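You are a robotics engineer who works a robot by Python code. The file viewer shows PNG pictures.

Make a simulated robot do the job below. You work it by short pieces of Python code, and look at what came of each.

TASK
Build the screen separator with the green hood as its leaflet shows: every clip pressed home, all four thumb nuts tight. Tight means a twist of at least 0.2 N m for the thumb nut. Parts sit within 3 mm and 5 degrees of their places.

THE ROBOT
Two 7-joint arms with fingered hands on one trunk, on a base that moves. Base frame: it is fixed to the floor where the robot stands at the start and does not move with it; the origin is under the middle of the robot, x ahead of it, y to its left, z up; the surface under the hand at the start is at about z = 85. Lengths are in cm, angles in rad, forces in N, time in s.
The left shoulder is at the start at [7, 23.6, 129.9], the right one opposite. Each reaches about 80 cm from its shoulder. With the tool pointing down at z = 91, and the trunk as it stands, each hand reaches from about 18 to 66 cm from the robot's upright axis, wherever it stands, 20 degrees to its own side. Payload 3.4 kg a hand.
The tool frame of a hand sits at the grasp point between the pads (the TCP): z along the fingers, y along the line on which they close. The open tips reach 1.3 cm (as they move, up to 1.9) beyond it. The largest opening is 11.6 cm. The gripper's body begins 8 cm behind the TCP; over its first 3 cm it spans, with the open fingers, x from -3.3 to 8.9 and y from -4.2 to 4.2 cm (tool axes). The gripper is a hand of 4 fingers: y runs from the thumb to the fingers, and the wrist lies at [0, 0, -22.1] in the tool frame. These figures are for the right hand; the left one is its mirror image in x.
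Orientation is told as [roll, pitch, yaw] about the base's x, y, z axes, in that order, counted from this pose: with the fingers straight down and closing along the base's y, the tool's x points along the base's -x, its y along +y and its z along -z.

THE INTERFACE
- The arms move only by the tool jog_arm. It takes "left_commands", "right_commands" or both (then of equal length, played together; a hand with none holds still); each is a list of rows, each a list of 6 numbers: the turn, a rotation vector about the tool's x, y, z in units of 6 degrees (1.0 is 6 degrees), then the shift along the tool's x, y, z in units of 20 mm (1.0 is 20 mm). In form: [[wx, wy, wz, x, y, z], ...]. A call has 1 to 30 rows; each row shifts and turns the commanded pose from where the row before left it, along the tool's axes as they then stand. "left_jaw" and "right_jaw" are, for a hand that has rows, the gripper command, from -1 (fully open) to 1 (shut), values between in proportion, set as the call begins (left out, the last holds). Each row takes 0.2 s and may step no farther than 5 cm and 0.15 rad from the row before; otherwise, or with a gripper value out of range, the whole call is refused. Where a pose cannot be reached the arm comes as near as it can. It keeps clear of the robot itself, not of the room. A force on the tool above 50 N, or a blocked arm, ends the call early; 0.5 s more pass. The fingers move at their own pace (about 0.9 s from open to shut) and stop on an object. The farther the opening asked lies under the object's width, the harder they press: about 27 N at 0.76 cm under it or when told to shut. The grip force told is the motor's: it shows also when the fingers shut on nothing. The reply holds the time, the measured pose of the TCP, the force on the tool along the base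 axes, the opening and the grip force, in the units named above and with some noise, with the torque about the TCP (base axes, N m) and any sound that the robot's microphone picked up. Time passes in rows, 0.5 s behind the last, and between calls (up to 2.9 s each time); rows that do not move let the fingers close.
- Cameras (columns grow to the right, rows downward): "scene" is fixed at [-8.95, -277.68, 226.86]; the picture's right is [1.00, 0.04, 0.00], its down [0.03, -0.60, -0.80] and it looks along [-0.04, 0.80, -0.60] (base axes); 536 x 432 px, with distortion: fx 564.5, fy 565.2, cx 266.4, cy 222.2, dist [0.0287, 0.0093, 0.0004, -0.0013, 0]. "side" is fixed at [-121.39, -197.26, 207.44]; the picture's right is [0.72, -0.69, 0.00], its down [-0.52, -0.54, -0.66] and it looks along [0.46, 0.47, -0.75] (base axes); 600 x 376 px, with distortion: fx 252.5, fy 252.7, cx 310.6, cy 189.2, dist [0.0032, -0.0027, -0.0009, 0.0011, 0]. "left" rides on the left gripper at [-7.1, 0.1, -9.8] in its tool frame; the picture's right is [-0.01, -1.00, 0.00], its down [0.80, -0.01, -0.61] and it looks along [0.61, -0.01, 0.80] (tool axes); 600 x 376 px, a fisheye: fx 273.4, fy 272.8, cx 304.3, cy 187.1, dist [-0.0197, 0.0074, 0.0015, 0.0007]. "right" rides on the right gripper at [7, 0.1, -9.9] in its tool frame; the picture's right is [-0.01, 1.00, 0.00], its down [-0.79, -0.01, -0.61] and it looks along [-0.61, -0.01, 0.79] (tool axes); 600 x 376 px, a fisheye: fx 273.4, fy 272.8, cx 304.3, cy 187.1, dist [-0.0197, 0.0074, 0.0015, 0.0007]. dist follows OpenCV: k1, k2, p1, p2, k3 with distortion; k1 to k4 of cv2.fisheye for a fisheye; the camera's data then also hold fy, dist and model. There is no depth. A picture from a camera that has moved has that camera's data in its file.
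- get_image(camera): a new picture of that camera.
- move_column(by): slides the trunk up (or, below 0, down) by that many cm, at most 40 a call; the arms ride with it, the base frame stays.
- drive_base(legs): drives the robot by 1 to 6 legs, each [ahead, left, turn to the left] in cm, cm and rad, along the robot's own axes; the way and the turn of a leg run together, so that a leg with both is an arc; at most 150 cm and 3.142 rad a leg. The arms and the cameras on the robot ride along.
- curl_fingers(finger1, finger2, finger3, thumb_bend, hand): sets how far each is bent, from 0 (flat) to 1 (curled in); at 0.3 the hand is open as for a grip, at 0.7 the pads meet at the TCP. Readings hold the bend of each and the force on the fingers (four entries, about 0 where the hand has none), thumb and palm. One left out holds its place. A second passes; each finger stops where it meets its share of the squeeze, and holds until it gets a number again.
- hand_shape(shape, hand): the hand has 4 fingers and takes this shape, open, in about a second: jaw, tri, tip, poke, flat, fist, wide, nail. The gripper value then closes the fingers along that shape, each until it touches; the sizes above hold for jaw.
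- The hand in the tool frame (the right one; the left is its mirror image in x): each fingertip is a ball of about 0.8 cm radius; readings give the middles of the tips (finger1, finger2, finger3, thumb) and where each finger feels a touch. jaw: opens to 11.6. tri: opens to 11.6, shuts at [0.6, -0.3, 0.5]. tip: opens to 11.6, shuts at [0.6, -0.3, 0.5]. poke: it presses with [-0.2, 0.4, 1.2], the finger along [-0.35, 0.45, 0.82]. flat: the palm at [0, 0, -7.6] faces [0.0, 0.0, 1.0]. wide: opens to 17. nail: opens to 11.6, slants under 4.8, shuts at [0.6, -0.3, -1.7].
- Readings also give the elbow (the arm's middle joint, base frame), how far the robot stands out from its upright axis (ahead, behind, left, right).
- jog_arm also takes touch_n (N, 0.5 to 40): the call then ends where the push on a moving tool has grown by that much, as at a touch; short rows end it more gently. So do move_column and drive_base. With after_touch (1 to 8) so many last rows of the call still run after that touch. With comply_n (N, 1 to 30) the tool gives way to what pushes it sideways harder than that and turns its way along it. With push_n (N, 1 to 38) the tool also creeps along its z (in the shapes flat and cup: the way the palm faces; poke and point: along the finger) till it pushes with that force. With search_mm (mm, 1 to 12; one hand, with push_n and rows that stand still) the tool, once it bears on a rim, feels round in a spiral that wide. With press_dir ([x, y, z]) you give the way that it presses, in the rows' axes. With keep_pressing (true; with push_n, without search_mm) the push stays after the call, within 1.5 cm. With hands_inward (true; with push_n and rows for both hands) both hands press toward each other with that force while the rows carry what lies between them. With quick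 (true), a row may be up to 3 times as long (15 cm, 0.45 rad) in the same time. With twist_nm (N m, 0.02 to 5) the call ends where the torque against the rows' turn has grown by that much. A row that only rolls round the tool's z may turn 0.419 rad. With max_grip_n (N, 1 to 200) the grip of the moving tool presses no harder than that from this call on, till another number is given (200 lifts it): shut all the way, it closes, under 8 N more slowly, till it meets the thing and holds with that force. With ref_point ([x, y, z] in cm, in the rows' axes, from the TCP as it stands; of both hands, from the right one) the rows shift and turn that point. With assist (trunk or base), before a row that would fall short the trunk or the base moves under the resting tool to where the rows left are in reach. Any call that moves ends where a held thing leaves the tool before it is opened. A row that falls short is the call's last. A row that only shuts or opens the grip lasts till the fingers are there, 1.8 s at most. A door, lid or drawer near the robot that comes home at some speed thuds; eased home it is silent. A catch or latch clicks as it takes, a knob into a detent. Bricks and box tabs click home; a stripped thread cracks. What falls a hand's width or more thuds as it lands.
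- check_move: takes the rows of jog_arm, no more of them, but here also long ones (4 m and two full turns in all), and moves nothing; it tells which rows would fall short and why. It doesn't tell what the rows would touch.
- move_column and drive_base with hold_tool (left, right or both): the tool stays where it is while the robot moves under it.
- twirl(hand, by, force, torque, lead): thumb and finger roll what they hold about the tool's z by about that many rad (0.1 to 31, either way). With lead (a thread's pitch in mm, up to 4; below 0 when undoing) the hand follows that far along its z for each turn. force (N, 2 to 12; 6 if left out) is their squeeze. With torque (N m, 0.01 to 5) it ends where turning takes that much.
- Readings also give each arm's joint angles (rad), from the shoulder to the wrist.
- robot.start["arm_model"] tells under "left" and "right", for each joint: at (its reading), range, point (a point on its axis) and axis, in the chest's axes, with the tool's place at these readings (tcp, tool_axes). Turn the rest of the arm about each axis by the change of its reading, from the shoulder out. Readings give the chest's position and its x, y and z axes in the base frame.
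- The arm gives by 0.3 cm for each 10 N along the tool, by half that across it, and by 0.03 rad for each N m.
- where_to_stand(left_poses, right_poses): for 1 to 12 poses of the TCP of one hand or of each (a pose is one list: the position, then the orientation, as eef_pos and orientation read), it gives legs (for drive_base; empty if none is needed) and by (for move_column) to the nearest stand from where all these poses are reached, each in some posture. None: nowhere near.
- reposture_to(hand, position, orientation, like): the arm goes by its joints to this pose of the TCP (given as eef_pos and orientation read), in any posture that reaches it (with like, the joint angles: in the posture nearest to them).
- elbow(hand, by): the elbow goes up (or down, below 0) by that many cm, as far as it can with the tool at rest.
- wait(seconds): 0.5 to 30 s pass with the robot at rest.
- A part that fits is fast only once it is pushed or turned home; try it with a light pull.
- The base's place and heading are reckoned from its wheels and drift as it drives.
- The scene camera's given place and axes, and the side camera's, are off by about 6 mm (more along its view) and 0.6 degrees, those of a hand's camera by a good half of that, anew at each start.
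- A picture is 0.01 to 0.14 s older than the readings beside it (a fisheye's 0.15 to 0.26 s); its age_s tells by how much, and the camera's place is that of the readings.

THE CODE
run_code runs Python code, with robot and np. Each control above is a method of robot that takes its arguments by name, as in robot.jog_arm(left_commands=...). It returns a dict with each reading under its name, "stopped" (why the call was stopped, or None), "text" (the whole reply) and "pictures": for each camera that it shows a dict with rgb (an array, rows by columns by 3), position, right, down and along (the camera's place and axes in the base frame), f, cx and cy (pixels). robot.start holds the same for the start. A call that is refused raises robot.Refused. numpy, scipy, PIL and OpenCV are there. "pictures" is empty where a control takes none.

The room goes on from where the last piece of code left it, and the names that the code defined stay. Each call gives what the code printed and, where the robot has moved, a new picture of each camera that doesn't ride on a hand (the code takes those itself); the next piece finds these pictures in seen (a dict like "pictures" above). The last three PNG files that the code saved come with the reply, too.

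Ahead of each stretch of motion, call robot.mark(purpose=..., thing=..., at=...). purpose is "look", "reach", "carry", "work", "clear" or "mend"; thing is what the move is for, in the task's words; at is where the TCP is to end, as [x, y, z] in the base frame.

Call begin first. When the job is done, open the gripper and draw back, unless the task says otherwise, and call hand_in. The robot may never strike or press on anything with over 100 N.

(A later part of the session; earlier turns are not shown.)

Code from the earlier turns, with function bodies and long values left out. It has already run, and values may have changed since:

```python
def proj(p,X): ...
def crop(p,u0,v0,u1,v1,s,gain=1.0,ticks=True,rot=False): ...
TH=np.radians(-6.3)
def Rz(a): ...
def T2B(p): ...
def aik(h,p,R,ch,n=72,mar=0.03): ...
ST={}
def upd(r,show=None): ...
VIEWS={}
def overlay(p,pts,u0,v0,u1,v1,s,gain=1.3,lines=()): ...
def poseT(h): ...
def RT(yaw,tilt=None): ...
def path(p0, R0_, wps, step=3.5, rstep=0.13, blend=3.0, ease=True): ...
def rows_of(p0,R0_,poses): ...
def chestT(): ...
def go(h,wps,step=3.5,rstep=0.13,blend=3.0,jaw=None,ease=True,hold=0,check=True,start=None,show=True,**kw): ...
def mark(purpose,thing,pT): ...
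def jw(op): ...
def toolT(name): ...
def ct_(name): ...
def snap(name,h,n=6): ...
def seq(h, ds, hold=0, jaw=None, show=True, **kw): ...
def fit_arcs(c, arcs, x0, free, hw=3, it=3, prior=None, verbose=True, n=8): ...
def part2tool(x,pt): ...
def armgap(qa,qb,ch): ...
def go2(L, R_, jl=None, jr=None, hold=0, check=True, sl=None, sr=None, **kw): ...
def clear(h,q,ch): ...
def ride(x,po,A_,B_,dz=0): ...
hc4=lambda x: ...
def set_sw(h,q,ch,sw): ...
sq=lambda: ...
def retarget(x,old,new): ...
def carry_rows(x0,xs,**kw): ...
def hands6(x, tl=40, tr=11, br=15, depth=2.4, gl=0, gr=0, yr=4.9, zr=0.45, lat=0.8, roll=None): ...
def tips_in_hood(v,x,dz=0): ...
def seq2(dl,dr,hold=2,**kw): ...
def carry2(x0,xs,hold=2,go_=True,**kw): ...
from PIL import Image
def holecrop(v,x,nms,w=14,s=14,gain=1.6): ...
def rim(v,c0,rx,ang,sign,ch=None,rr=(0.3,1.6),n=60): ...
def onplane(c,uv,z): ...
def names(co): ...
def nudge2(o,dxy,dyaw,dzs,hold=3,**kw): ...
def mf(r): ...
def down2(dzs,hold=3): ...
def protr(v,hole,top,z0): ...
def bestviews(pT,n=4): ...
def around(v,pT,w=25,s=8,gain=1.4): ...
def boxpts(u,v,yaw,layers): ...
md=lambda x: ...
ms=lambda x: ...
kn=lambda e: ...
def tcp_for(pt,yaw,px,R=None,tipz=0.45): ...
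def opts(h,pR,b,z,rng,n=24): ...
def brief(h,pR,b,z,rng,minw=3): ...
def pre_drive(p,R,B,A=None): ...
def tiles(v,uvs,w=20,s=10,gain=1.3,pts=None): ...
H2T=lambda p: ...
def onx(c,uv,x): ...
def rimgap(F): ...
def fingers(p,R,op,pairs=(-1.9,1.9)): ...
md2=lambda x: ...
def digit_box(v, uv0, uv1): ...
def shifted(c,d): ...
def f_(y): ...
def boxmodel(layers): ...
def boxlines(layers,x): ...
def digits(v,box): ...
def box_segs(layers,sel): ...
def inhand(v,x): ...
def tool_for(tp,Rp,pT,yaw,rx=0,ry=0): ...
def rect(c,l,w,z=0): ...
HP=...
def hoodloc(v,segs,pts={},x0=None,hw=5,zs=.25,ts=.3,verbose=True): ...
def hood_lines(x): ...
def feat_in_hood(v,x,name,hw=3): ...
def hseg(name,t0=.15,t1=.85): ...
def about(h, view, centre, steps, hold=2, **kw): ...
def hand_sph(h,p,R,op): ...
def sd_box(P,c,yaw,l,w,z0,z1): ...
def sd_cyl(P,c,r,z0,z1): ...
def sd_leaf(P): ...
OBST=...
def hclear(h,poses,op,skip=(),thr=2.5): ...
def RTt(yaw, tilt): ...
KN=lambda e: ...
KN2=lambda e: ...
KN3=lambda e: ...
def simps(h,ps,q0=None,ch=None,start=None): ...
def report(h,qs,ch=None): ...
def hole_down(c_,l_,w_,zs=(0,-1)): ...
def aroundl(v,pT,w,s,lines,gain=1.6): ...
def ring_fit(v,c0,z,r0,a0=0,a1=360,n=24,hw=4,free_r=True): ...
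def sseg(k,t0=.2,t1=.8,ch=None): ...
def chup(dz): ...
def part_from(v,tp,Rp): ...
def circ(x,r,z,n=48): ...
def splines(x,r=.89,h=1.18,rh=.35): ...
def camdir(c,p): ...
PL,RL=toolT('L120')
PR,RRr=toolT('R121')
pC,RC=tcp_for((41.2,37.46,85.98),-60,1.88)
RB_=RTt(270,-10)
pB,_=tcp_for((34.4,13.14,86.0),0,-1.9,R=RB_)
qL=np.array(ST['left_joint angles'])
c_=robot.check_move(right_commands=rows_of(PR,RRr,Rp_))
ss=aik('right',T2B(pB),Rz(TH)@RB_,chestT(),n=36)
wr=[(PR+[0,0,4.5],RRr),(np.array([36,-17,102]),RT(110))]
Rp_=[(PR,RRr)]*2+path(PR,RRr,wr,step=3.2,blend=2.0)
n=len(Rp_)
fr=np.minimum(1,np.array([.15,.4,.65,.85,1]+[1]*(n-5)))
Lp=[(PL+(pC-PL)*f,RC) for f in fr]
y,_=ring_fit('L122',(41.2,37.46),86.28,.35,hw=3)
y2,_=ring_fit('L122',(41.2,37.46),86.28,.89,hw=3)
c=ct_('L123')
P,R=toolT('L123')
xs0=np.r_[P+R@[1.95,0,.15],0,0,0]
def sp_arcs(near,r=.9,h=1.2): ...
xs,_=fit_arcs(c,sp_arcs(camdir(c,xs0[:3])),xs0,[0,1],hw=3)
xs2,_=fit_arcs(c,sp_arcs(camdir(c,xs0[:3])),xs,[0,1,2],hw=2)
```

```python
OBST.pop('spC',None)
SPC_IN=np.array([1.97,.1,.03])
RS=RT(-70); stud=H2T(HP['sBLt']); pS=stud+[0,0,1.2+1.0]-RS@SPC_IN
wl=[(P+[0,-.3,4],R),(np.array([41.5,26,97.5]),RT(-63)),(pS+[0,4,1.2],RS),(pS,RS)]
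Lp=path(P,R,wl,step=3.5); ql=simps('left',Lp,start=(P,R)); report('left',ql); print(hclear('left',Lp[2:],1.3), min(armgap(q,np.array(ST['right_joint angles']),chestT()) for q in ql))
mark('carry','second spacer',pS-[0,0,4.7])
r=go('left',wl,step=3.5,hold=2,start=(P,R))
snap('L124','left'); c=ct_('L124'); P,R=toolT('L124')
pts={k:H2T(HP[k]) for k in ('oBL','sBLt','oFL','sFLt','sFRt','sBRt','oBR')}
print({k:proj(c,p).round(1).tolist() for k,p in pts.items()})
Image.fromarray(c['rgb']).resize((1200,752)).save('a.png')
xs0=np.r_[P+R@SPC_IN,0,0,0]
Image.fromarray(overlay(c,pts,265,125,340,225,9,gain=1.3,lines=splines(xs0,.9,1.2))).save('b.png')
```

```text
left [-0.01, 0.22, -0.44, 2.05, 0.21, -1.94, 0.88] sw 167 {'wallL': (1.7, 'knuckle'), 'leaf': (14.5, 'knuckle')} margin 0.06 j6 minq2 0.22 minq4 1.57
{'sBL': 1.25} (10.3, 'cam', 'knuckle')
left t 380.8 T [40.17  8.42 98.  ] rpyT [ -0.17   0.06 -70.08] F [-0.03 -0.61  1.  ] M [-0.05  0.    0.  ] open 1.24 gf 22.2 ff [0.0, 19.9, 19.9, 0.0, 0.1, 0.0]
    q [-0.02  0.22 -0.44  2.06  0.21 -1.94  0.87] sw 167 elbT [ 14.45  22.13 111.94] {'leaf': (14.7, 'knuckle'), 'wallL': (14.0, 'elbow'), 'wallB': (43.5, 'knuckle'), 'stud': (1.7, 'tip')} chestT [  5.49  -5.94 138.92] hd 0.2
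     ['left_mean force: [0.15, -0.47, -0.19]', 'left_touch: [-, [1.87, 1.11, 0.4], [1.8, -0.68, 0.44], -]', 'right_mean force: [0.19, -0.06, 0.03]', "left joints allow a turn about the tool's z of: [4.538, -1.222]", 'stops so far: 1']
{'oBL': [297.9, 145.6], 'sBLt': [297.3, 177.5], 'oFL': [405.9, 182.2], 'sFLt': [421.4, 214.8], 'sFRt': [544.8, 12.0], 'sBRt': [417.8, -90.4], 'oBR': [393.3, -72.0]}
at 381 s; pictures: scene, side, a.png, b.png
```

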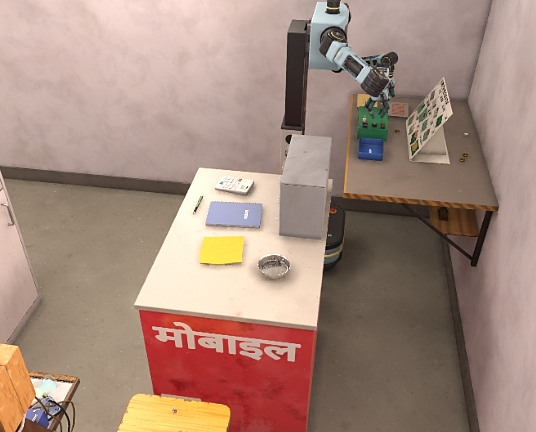

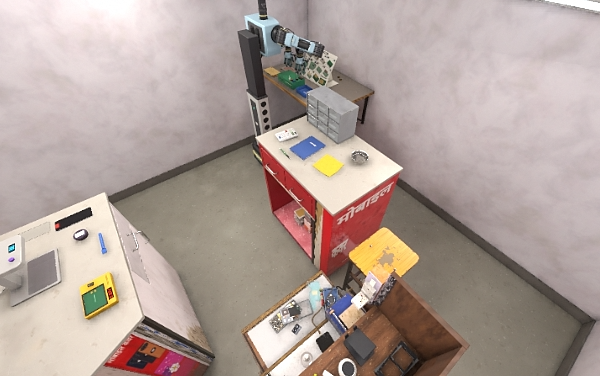

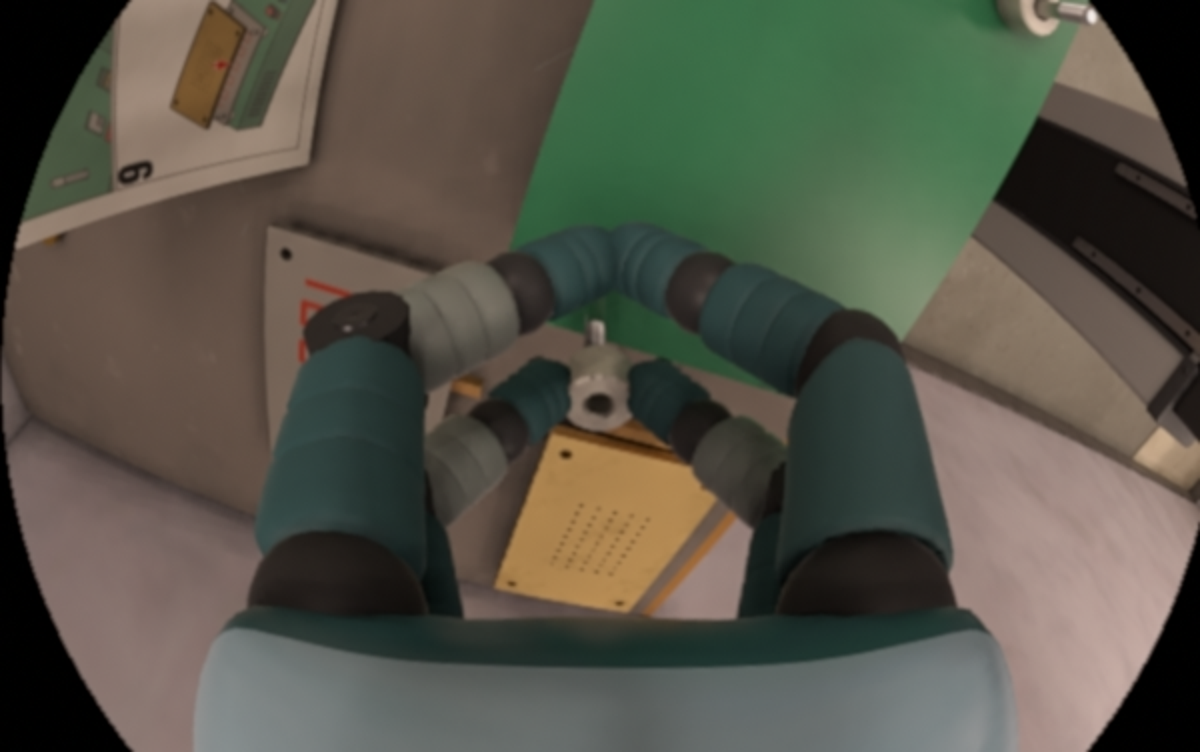

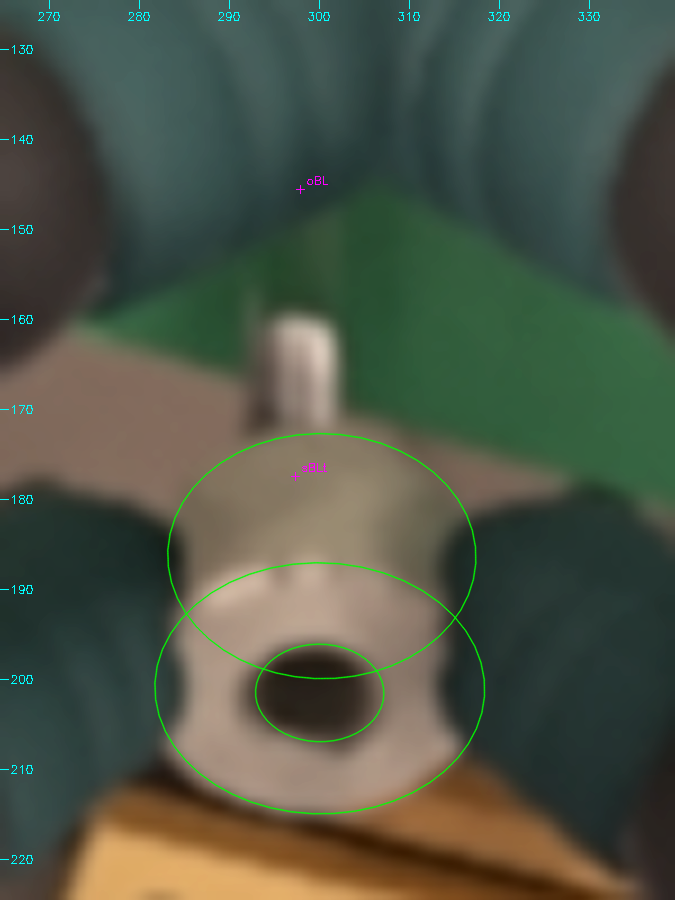

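```python
im=overlay(c,pts,490,0,560,30,10,gain=1.2); Image.fromarray(im).save('a.png')
xh=hoodloc('L124',[('back',.12,.38),('left',.25,.5),('left',.62,.78),('front',.12,.5)],pts={'sFRt':(545.5,8.0)},hw=4)
s_top=part2tool(xh,HP['sBLt']); print(s_top)
xs,_=fit_arcs(c,sp_arcs(camdir(c,xs0[:3]))  ,xs0,[0,1],hw=2); print(R.T@(xs[:3]-P))
Image.fromarray(overlay(c,{'t':s_top},265,140,340,225,11,gain=1.3,lines=splines(xs,.9,1.2)+[circ(np.r_[s_top,0,0,0],.3,-1.2),circ(np.r_[s_top,0,0,0],.3,0)]+hood_lines(xh)[:1])).save('b.png')
Image.fromarray(overlay(c,{k:part2tool(xh,HP[k]) for k in pts},220,0,580,240,3,gain=1.2,lines=hood_lines(xh))).save('c.png')
```

```text
L124 hood [35.51, 2.55, 92.14, 0.29, -0.06, -89.4] d [0.14, -0.14, 0.11, 0.29, -0.06, 0.4] seg [0.1, 0.0, -0.3, -0.3] pts [-0.2, 0.1]
[39.77 10.28 95.84]
fit [39.624, 10.267, 97.903, 0.0, 0.0, 0.0] res [-0.2, 0.05, 0.02, 0.08, 0.51] sd [0.21, 0.18, 0.13, 0.37, 0.62]
[1.97 0.16 0.03]
at 381 s; pictures: a.png, b.png, c.png
```

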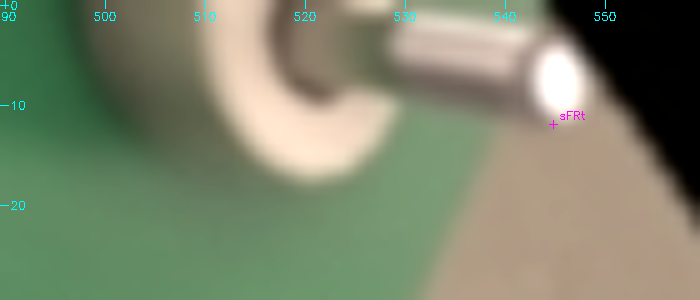

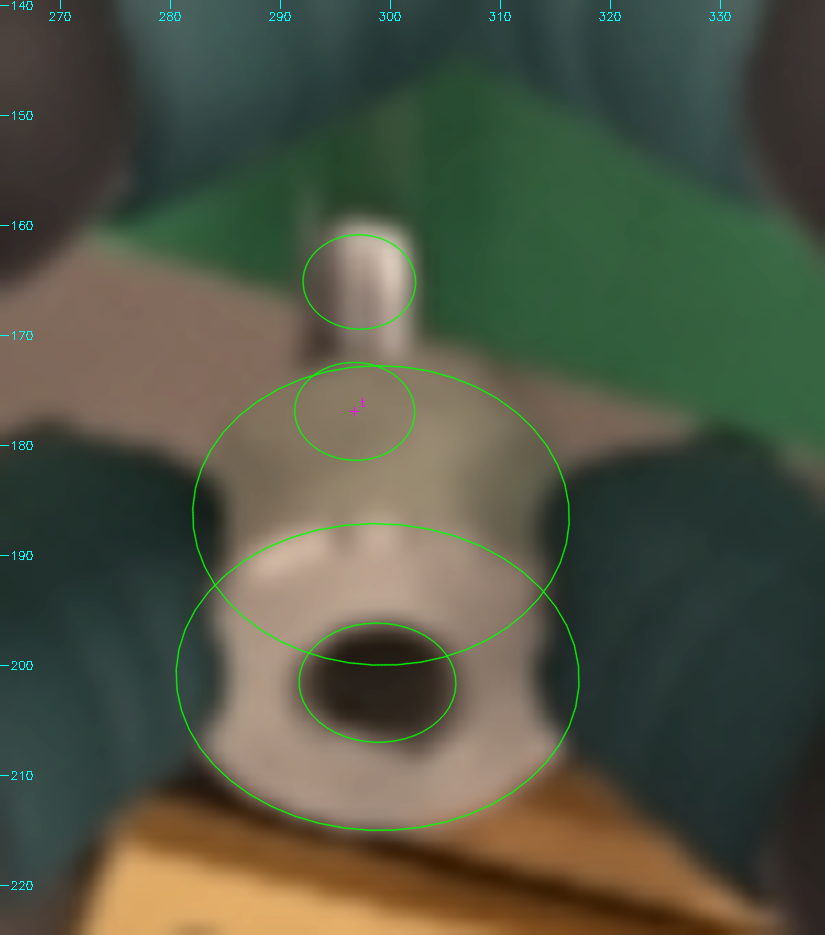

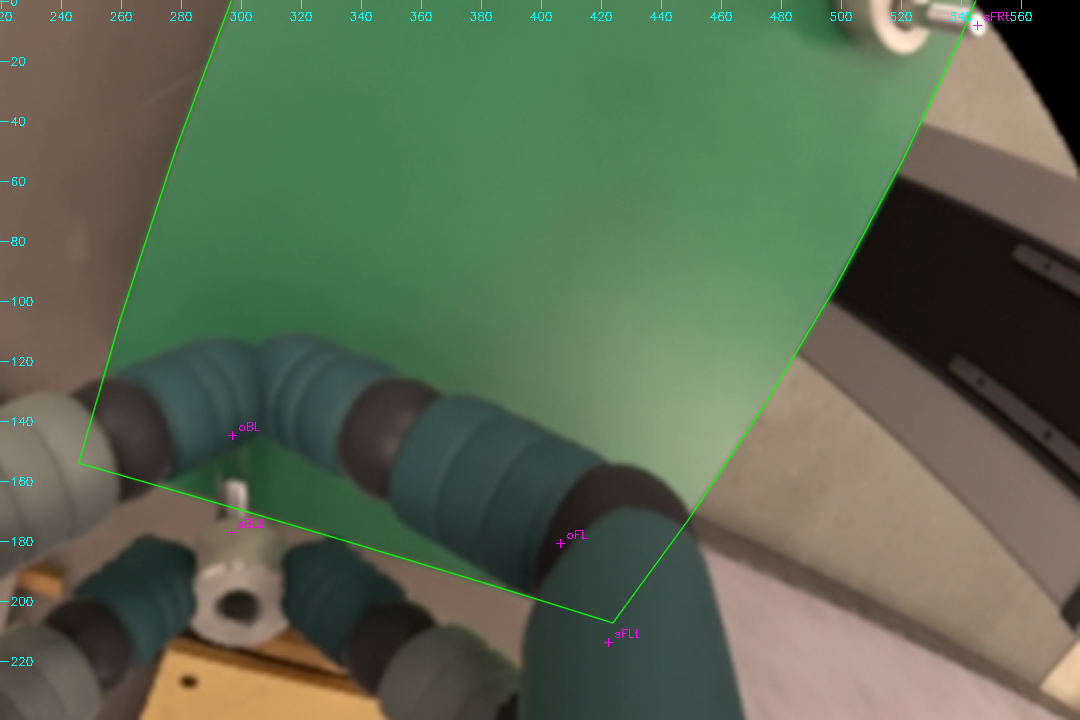

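```python
r=seq('left',[(.09,.03,-.25),(.04,.015,-.25),(0,0,-.12)],hold=2)
snap('L125','left'); c=ct_('L125'); P,R=toolT('L125')
xs0=np.r_[P+R@[1.89,.16,-.08],0,0,0]
xs,_=fit_arcs(c,sp_arcs(camdir(c,xs0[:3]))  ,xs0,[0,1],hw=2); print(R.T@(xs[:3]-P))
xh2=hoodloc('L125',[('back',.12,.38),('left',.25,.45),('left',.66,.78),('front',.12,.5)],x0=xh,hw=3)
s_top=part2tool(xh2,HP['sBLt']); print(s_top, xs[:3]-[0,0,1.2])
Image.fromarray(overlay(c,{'t':s_top},265,140,340,225,11,gain=1.3,lines=splines(xs,.9,1.2)+[circ(np.r_[s_top,0,0,0],.3,-1.2),circ(np.r_[s_top,0,0,0],.3,0)]+hood_lines(xh2)[:1])).save('b.png')
```

```text
left t 384.3 T [40.32  8.53 97.23] rpyT [ -0.17   0.06 -70.08] F [ 0.47  0.26 -0.5 ] M [-0.    0.03  0.01] open 1.24 gf 21.9 ff [0.1, 19.9, 19.9, 0.1, 0.0, 0.0]
    q [-0.02  0.23 -0.44  2.04  0.21 -1.92  0.87] sw 166 elbT [ 14.25  22.59 111.98] {'leaf': (14.1, 'knuckle'), 'wallL': (13.9, 'elbow'), 'wallB': (43.2, 'knuckle'), 'stud': (1.6, 'tip')} chestT [  5.49  -5.95 138.92] hd 0.2
     ['left_mean force: [-0.12, -0.06, 0.09]', 'left_touch: [-, [1.9, 0.9, 0.35], [1.83, -0.65, 0.42], -]', 'right_mean force: [0.34, -0.27, -0.22]', "left joints allow a turn about the tool's z of: [4.538, -1.396]", 'stops so far: 1']
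fit [39.862, 10.318, 97.304, 0.0, 0.0, 0.0] res [-0.26, 0.01, -0.07, 0.05, 0.59] sd [0.21, 0.17, 0.17, 0.24, 0.43]
[ 1.88  0.16 -0.08]
L125 hood [35.49, 2.57, 92.02, -0.01, 0.02, -89.65] d [0.12, -0.12, -0.01, -0.01, 0.02, 0.15] seg [-0.0, -0.0, 0.0, 0.0] pts []
[39.8  10.28 95.71] [39.86 10.32 96.1 ]
at 385 s; pictures: scene, side, b.png
```

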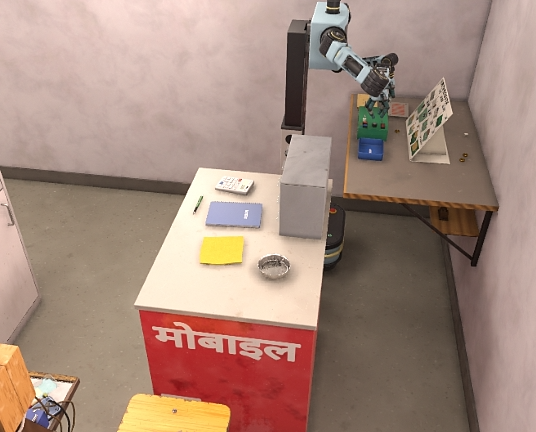

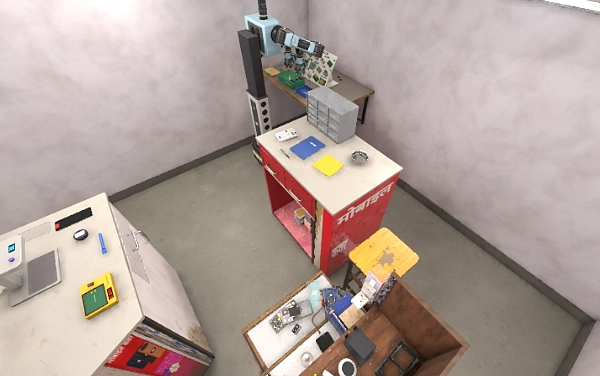

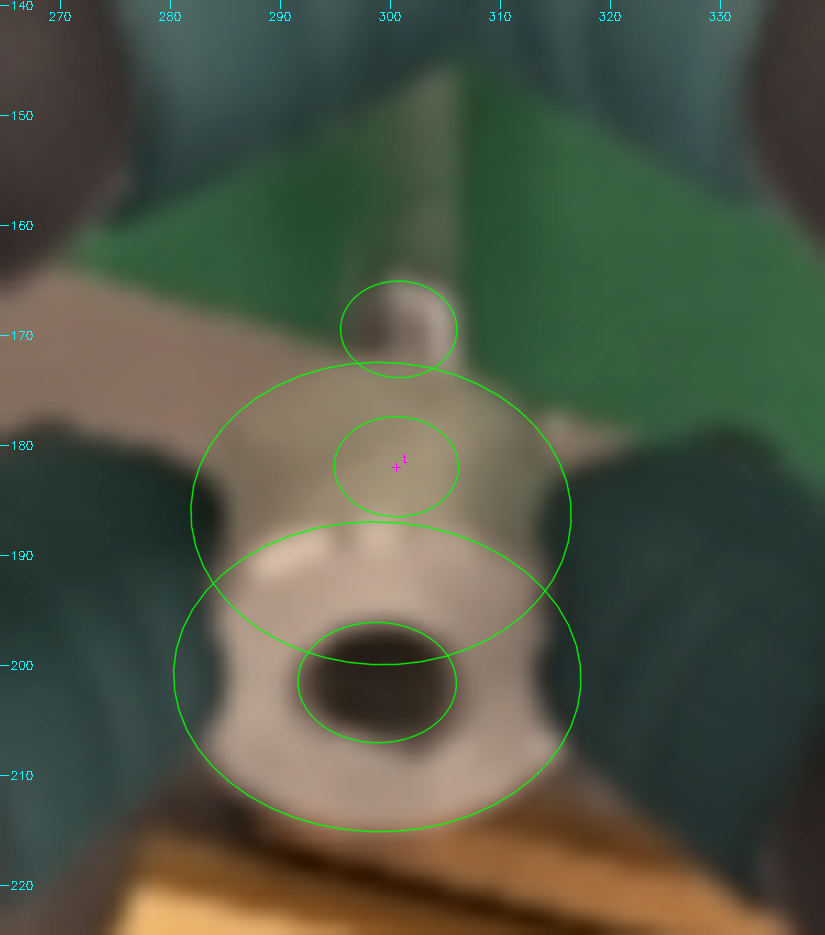

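```python
r=seq('left',[(-0.06,-0.08,-.05),(0,0,-.15),(0,0,-.15),(0,0,-.2),(0,0,-.3)]+[(0,0,-.45)]*6+[(0,0,-.25),(0,0,-.2),(0,0,-.15),(0,0,-.15),(0,0,-.1)],hold=1,touch_n=3)
snap('L126','left'); c=ct_('L126'); P,R=toolT('L126'); print(P)
Image.fromarray(crop(c,240,120,370,260,6,1.3)).save('a.png')
```

```text
left t 390.2 T [40.26  8.41 93.31] rpyT [ -0.17   0.17 -70.08] F [ 0.67 -0.52  0.5 ] M [0.03 0.01 0.  ] open 1.24 gf 22.2 ff [0.0, 20.9, 20.8, 0.0, 0.0, 0.0]
    q [-0.05  0.23 -0.45  1.94  0.19 -1.79  0.86] sw 166 elbT [ 13.6   23.05 111.62] {'leaf': (12.2, 'knuckle'), 'wallL': (13.8, 'elbow'), 'wallB': (43.3, 'knuckle'), 'stud': (0.9, 'tip')} chestT [  5.48  -5.98 138.92] hd 0.2
    STOPPED: stopped in row 15 (left hand): the force on the tool changed by as much as was asked; the commanded pose now lies on the row's line, as far along as the tool got
     ['left_touch: [-, [1.9, 0.98, 0.41], [1.77, -0.73, 0.39], -]', "left joints allow a turn about the tool's z of: [4.538, -1.396]", 'stops so far: 1', "stopped in row 15 (left hand): the force on the tool changed by as much as was asked; the commanded pose now lies on the row's line, as far along as the tool got"]
[40.23  8.41 93.3 ]
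at 391 s; pictures: scene, side, a.png
```

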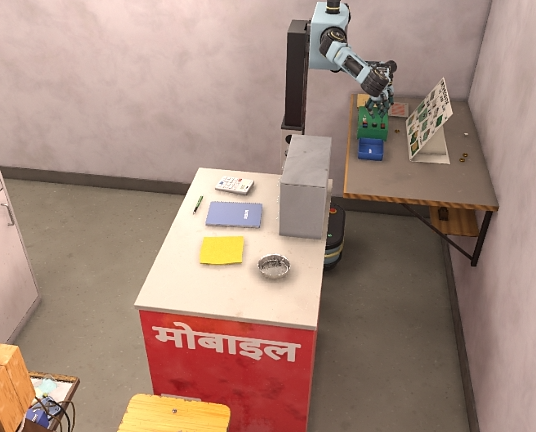

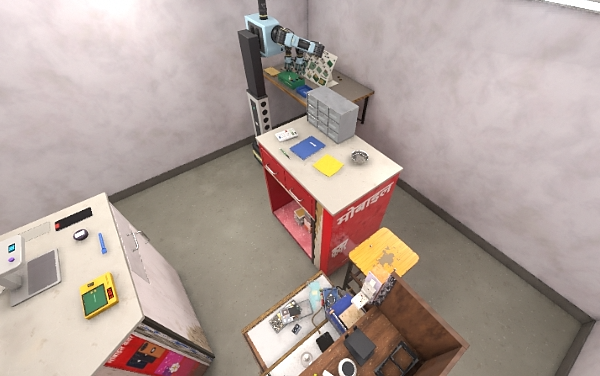

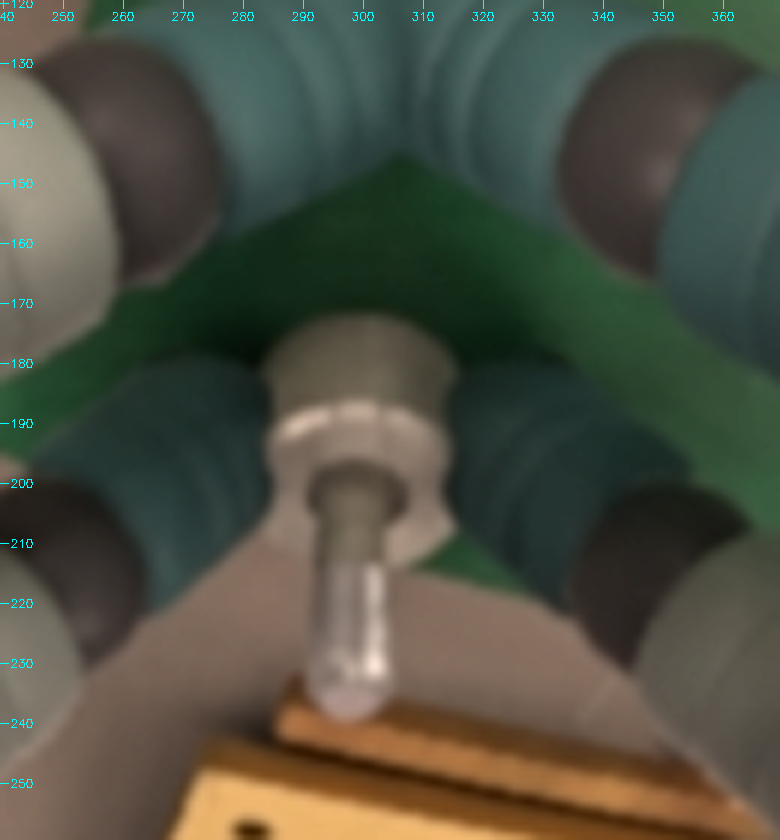

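```python
OBST['spBL']=('c',H2T(HP['oBL'])[:2],.9,92,93.25)
RB_=RTt(-89.8,-10); pB,_=tcp_for((34.4,13.14,86.0),0,-1.9,R=RB_); print(pB)
wl=[(P+[0,0,4.6],R),(np.array([37.5,17.5,97.0]),RTt(-82,-6)),(pB+[0,3.6,4.0],RB_)]
Lp=[(P,R)]*2+path(P,R,wl,step=3.0,blend=1.8); print(len(Lp))
ql=simps('left',Lp+[(pB+[0,1.5,.8],RB_),(pB,RB_)],start=(P,R)); report('left',ql); print(np.array(ql)[:,5].round(2)); print(hclear('left',Lp[3:],2.6,skip=('spBL',)), hclear('left',[(pB,RB_)],2.6,skip=('spB',)), clear('left',ql[-1],chestT()))
print(robot.check_move(left_commands=rows_of(P,R,Lp+[(pB+[0,1.5,.8],RB_),(pB,RB_)]))['text'][:300])
```

```text
[34.39 15.09 86.11]
11
left [-0.36, 0.42, -0.23, 1.92, 0.46, -1.4, 0.32] sw 150 {'wallL': (5.9, 'elbow'), 'leaf': (12.2, 'knuckle')} margin 0.09 j6 minq2 0.23 minq4 1.92
[-1.79 -1.79 -1.83 -1.91 -1.91 -1.86 -1.8  -1.73 -1.63 -1.53 -1.48 -1.41 -1.4 ]
{'gold': 2.46, 'sBL': 1.07} {'table': -0.54, 'hood': 0.17, 'sFL': 1.84, 'sBL': 2.06, 'spBL': 1.79} {'leaf': (14.5, 'knuckle'), 'wallL': (8.3, 'elbow'), 'wallB': (49.5, 'knuckle'), 'stud': (1.9, 'tip')}
every row is in reach
left fingertips at the last pose, as now bent (base frame): [[36.0, 9.8, 86.5], [37.4, 13.3, 85.5], [34.8, 13.6, 85.5], [35.0, 9.9, 86.4]]
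at 393 s; pictures: scene, side
```

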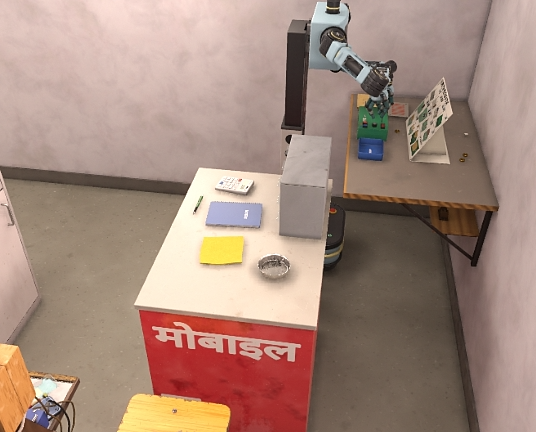

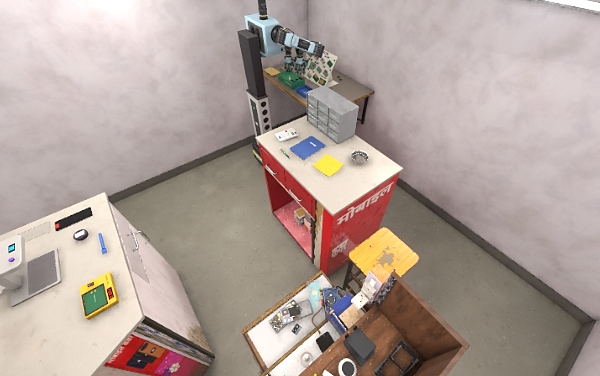

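```python
mark('reach','third spacer',pB)
r=go2(Lp,None,jl=1-2*2.65/17,hold=0,sl=(P,R))
r=upd(robot.curl_fingers(hand='left',finger1=.605,thumb_bend=.605,finger2=1.0,finger3=1.0),'left'); print(ST['left_fingertips'],ST['left_bend'],ST['left_shape'])
snap('L127','left'); c=ct_('L127'); P,R=toolT('L127'); print(P)
Image.fromarray(c['rgb']).resize((1200,752)).save('a.png')
```

```text
left t 396.7 T [34.46 18.93 90.28] rpyT [  0.17  -9.8  -89.85] F [-0.06  0.5   0.  ] M [0.02 0.   0.03] open 2.54 gf 0.0 ff [0.0, 0.0, 0.0, 0.0, 0.0, 0.0]
    q [-0.42  0.51 -0.11  2.05  0.57 -1.48  0.31] sw 142 elbT [  4.41  30.54 115.82] {'leaf': (17.2, 'knuckle'), 'wallL': (5.5, 'elbow'), 'wallB': (49.7, 'knuckle'), 'stud': (5.2, 'cam')} chestT [  5.34  -5.64 138.88] hd 0.2
right t 396.7 T [ 36.13 -17.01 101.98] rpyT [ -0.11   0.23 110.  ] F [-0.62 -0.68 -0.2 ] M [-0.    0.01  0.01] open 2.65 gf 0.2 ff [0.1, 0.1, 0.1, 0.1, 0.0, 0.0]
    q [ 1.19  0.78 -1.74  2.24 -2.06  1.42  1.18] sw 97 elbT [ 31.85 -46.8  130.48] {'leaf': (20.4, 'knuckle'), 'wallL': (55.1, 'knuckle'), 'wallB': (47.7, 'knuckle'), 'stud': (10.4, 'tip')} chestT [  5.34  -5.64 138.88] hd 0.2
     ["left joints allow a turn about the tool's z of: [3.84, -2.094]", 'stops so far: 1']
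left t 397.9 T [34.46 18.91 90.29] rpyT [  0.17  -9.8  -89.85] F [ 0.21 -0.07  0.2 ] M [ 0.   -0.01  0.03] open 2.99 gf 0.0 ff [0.0, 0.0, 0.0, 0.1, 0.2, 0.0]
    q [-0.41  0.51 -0.11  2.05  0.57 -1.48  0.31] sw 142 elbT [  4.41  30.54 115.82] {'leaf': (17.2, 'knuckle'), 'wallL': (5.5, 'elbow'), 'wallB': (49.6, 'knuckle'), 'stud': (5.3, 'cam')} chestT [  5.35  -5.64 138.88] hd 0.2
     ['left_mean force: [0.01, 0.1, 0.07]', 'right_mean force: [0.07, 0.03, -0.1]', 'stops so far: 1']
[[-1.92, 2.18, 0.53], [1.9, 0.52, 0.03], [1.93, -0.56, 0.0], [-1.86, -2.19, 0.53]] [0.6, 0.72, 0.72, 0.6] fingers
[34.4  18.78 90.26]
at 398 s; pictures: scene, side, a.png
```

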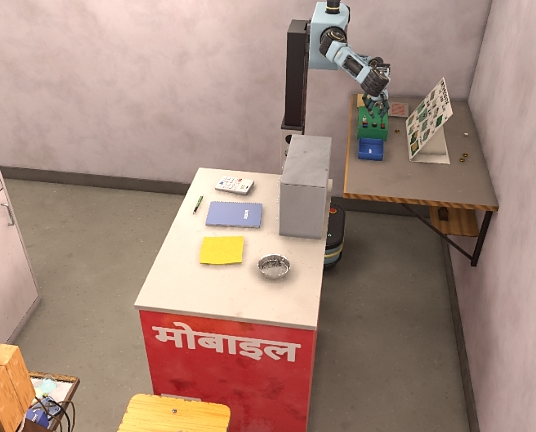

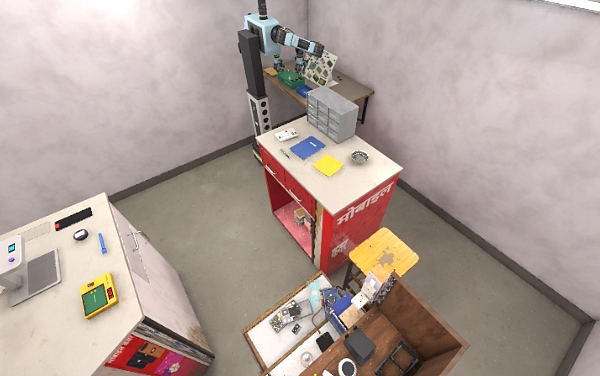

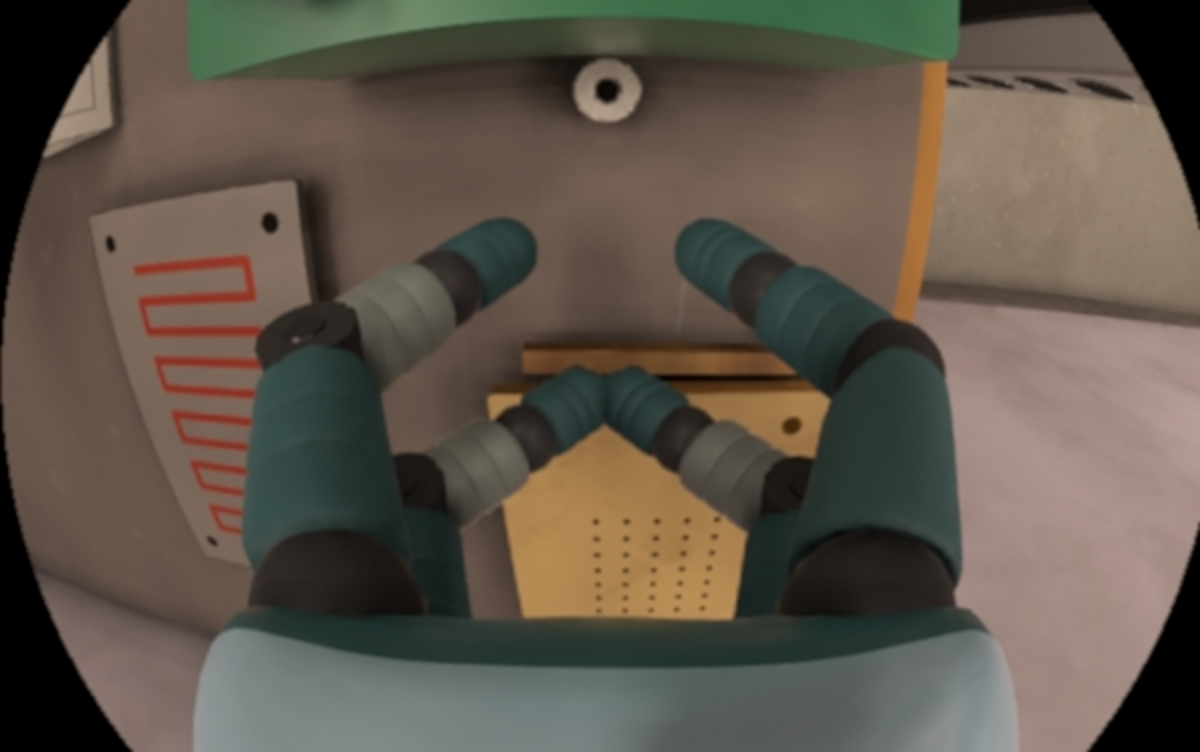

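```python
u=onplane(c,(303.5,45),86.28); print(u)
y,_=ring_fit('L127',u[:2],86.28,.35,hw=3); print(y)
y2,_=ring_fit('L127',u[:2],86.28,.89,a0=-40,a1=220,hw=3); print(y2)
xh=hoodloc('L127',[('left',.1,.45),('left',.55,.9),('back',.01,.05),('front',.01,.04)],hw=6)
print(part2tool(xh,[-9.5,-1,0]))
Image.fromarray(overlay(c,{'s':np.r_[y2[:2],86.28]},260,0,350,70,11,gain=1.4,lines=hood_lines(xh)[:1]+[[part2tool(xh,[-9.5,-7.5,-6.93]),part2tool(xh,[-9.5,7.5,-6.93])]])).save('a.png')
Image.fromarray(crop(c,230,160,430,225,6,1.6)).save('b.png')
```

```text
[34.43 13.23 86.28]
[34.44 13.22  0.33]
[34.45 13.21  0.89]
L127 hood [35.46, 2.68, 92.11, -0.0, 0.0, -89.53] d [0.09, -0.01, 0.08, -0.0, 0.0, 0.27] seg [0.0, -0.0, -0.0, 0.0] pts []
[34.38 12.17 92.11]
at 398 s; pictures: a.png, b.png
```

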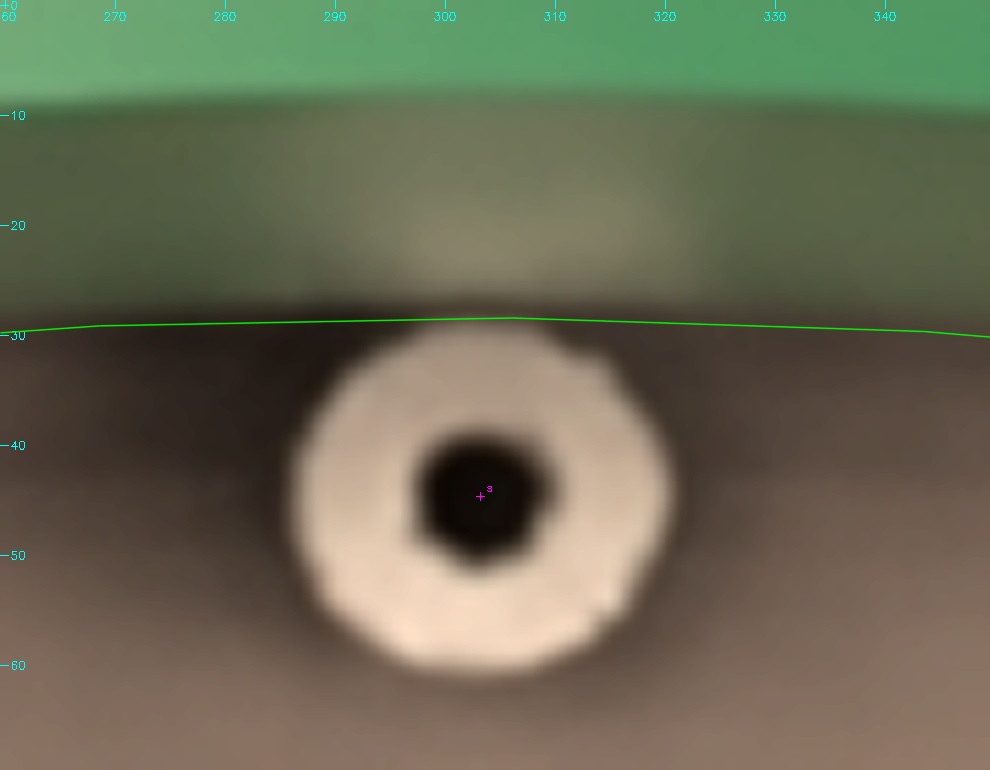

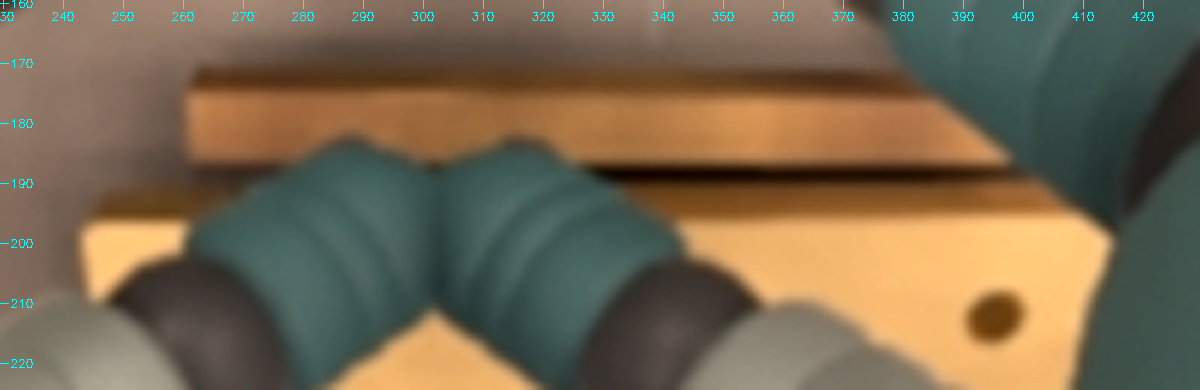

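```python
RB_=RTt(-89.6,-8); pB,_=tcp_for((34.445,13.23,85.85),0,-1.89,R=RB_,tipz=.53); print(pB)
mark('reach','third spacer',pB)
r=go('left',[(pB+[0,.7,1.7],RB_),(pB+[0,0,.35],RB_),(pB,RB_)],step=1.0,blend=.5,hold=2,start=(P,R),touch_n=2.5)
snap('L128','left'); c=ct_('L128'); P,R=toolT('L128'); print(P,poseT('left')[0], [(P+R@t).round(2).tolist() for t in np.array(ST['left_fingertips'])])
Image.fromarray(c['rgb']).resize((1200,752)).save('a.png')
```

```text
[34.43 15.18 86.11]
left t 401.1 T [34.42 15.21 86.35] rpyT [ -0.23  -8.25 -89.73] F [-0.12  0.19  2.2 ] M [ 0.06  0.02 -0.04] open 2.99 gf 0.1 ff [0.1, 0.1, 0.0, 0.0, 0.0, 0.0]
    q [-0.35  0.42 -0.26  1.92  0.43 -1.42  0.36] sw 151 elbT [  6.15  28.34 113.99] {'leaf': (14.5, 'knuckle'), 'wallL': (8.0, 'elbow'), 'wallB': (49.6, 'knuckle'), 'stud': (1.9, 'cam')} chestT [  5.35  -5.66 138.88] hd 0.2
    STOPPED: stopped in row 9 (left hand): the force on the tool changed by as much as was asked; the commanded pose now lies on the row's line, as far along as the tool got
     ['left_mean force: [-0.18, 0.71, 4.06]', 'right_mean force: [-0.93, 0.13, 0.19]', "left joints allow a turn about the tool's z of: [4.014, -1.745]", 'stops so far: 1', "stopped in row 9 (left hand): the force on the tool changed by as much as was asked; the commanded pose now lies on the row's line, as far along as the tool got"]
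[34.38 15.12 86.34] [34.42 15.21 86.35] [[36.57, 13.16, 86.09], [34.88, 17.0, 86.04], [33.8, 17.03, 86.07], [32.2, 13.19, 86.1]]
at 401 s; pictures: scene, side, a.png
```

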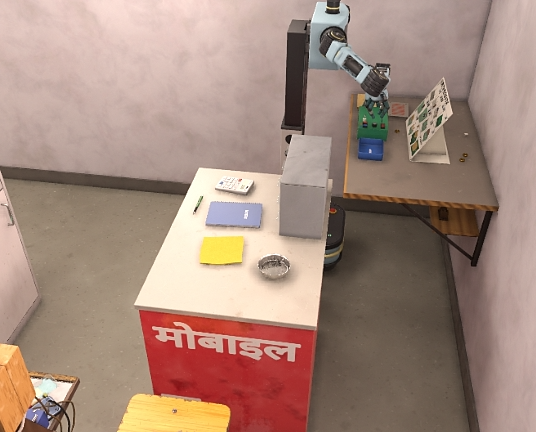

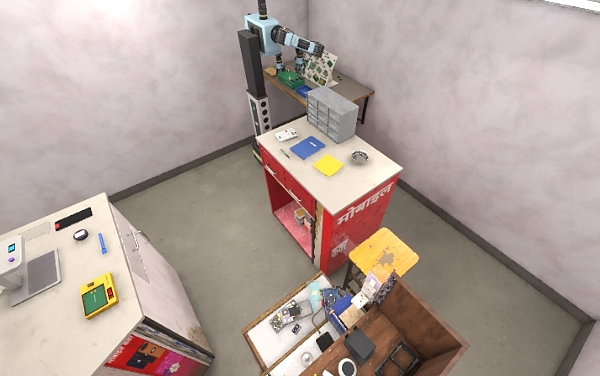

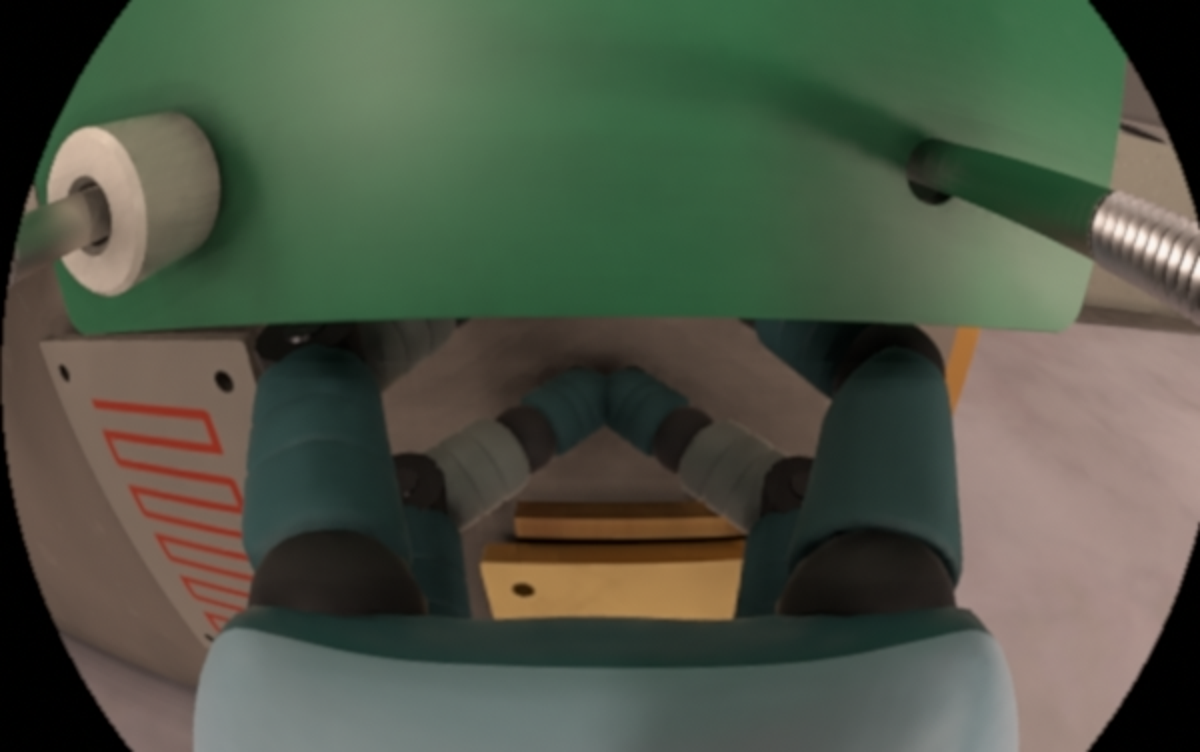

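```python
r=upd(robot.curl_fingers(hand='left',finger1=.72,thumb_bend=.72),'left'); print(ST['left_fingertips'],ST['left_bend'],ST['left_shape'])
```

```text
left t 402.3 T [34.34 15.02 86.47] rpyT [ -0.06  -8.65 -89.62] F [-3.31 -0.1   7.8 ] M [-0.1  -0.17 -0.07] open 1.13 gf 19.7 ff [23.7, 0.0, 0.0, 0.0, 16.1, 0.0]
    q [-0.35  0.42 -0.26  1.93  0.43 -1.41  0.35] sw 151 elbT [  6.09  28.43 114.33] {'leaf': (14.7, 'knuckle'), 'wallL': (8.1, 'elbow'), 'wallB': (49.8, 'knuckle'), 'stud': (1.7, 'tip')} chestT [  5.2   -5.85 138.87] hd 0.2
     ['left_mean force: [-1.3, 0.53, 4.18]', 'left_touch: [[-1.72, 2.23, 0.88], -, -, [-1.82, 0.45, 0.29]]', 'right_mean force: [0.07, 0.12, -0.25]', 'stops so far: 1']
[[-1.92, 2.47, 0.83], [1.9, 0.52, 0.03], [1.93, -0.56, 0.0], [-1.88, 0.02, 0.19]] [0.57, 0.72, 0.72, 0.74] fingers
at 402 s; pictures: scene, side
```

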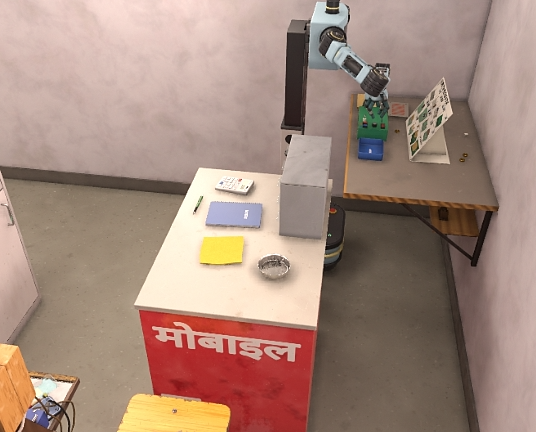

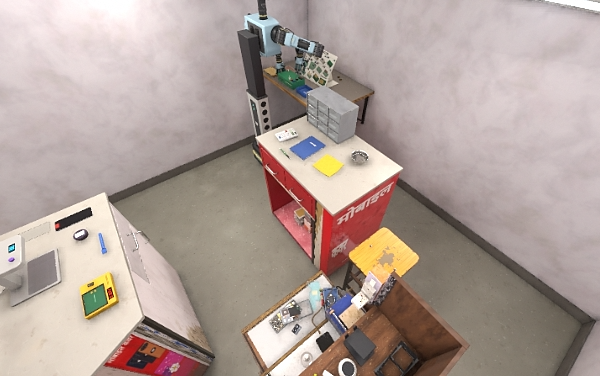

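```python
r=seq('left',[(0,.05,.06),(0,.05,.06),(0,0,0)],jaw=1-2*0.62/17,max_grip_n=27); print(ST['left_fingertips'],ST['left_bend'],ST['left_shape'])
```

```text
left t 403.3 T [34.37 15.22 86.5 ] rpyT [ -0.17  -8.37 -89.67] F [-1.89 -0.23  2.3 ] M [-0.02 -0.08 -0.01] open 0.48 gf 0.1 ff [4.7, 0.0, 0.0, 0.0, 2.2, 0.0]
    q [-0.35  0.43 -0.26  1.93  0.43 -1.42  0.36] sw 151 elbT [  6.09  28.43 114.33] {'leaf': (14.5, 'knuckle'), 'wallL': (8.1, 'elbow'), 'wallB': (49.6, 'knuckle'), 'stud': (1.9, 'cam')} chestT [  5.29  -5.86 138.75] hd 0.2
     ['left_touch: [[-1.57, 2.59, 1.07], -, -, [-1.86, 0.39, 0.35]]', "left joints allow a turn about the tool's z of: [4.014, -1.745]", 'stops so far: 1']
[[-1.9, 2.7, 0.8], [1.94, 0.56, 0.19], [1.9, -0.7, 0.13], [-1.76, -0.22, 0.18]] [0.56, 0.72, 0.71, 0.74] wide
at 403 s; pictures: scene, side
```

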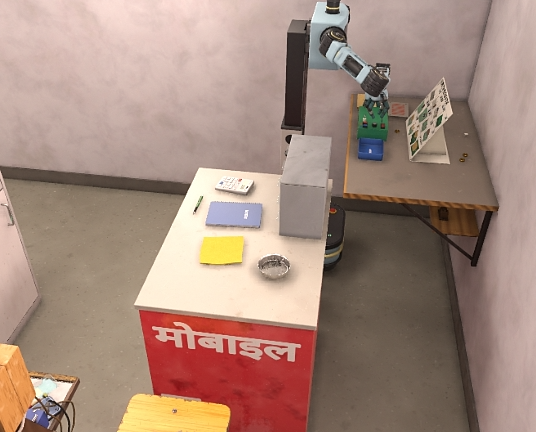

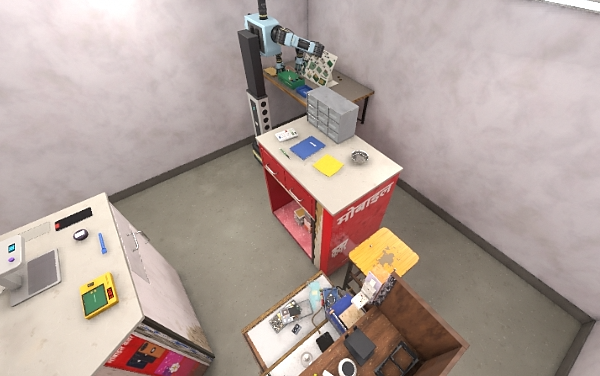

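```python
mark('mend','third spacer',poseT('left')[0]+[0,3.2,.1])
r=seq('left',[(0,.2,.08),(0,.5,.04),(0,.7,0),(0,.7,0),(0,.7,0),(0,.4,0)],hold=1); print(ST['left_fingertips'],ST['left_bend'],ST['left_shape'])
snap('L129','left'); c=ct_('L129'); P,R=toolT('L129'); print(P)
Image.fromarray(c['rgb']).resize((1200,752)).save('a.png')
Image.fromarray(crop(c,200,60,380,200,6,1.4)).save('b.png')
```

```text
left t 405.1 T [34.41 18.33 86.46] rpyT [ -0.17  -8.37 -89.62] F [0.1  0.01 0.  ] M [ 0.   -0.01  0.03] open 0.44 gf 0.0 ff [3.7, 0.0, 0.0, 0.0, 3.5, 0.0]
    q [-0.38  0.48 -0.18  1.92  0.51 -1.4   0.3 ] sw 143 elbT [  5.55  29.74 115.05] {'leaf': (15.3, 'knuckle'), 'wallL': (6.5, 'elbow'), 'wallB': (49.6, 'knuckle'), 'stud': (1.7, 'cam')} chestT [  5.33  -5.83 138.75] hd 0.2
     ['left_touch: [[-1.85, 2.09, 0.61], -, -, [-1.82, 0.53, 0.4]]', "left joints allow a turn about the tool's z of: [3.84, -2.094]", 'stops so far: 1']
[[-1.9, 2.7, 0.8], [1.94, 0.56, 0.19], [1.9, -0.7, 0.13], [-1.79, -0.14, 0.17]] [0.56, 0.72, 0.71, 0.73] wide
[34.4  18.31 86.49]
at 405 s; pictures: scene, side, a.png, b.png
```

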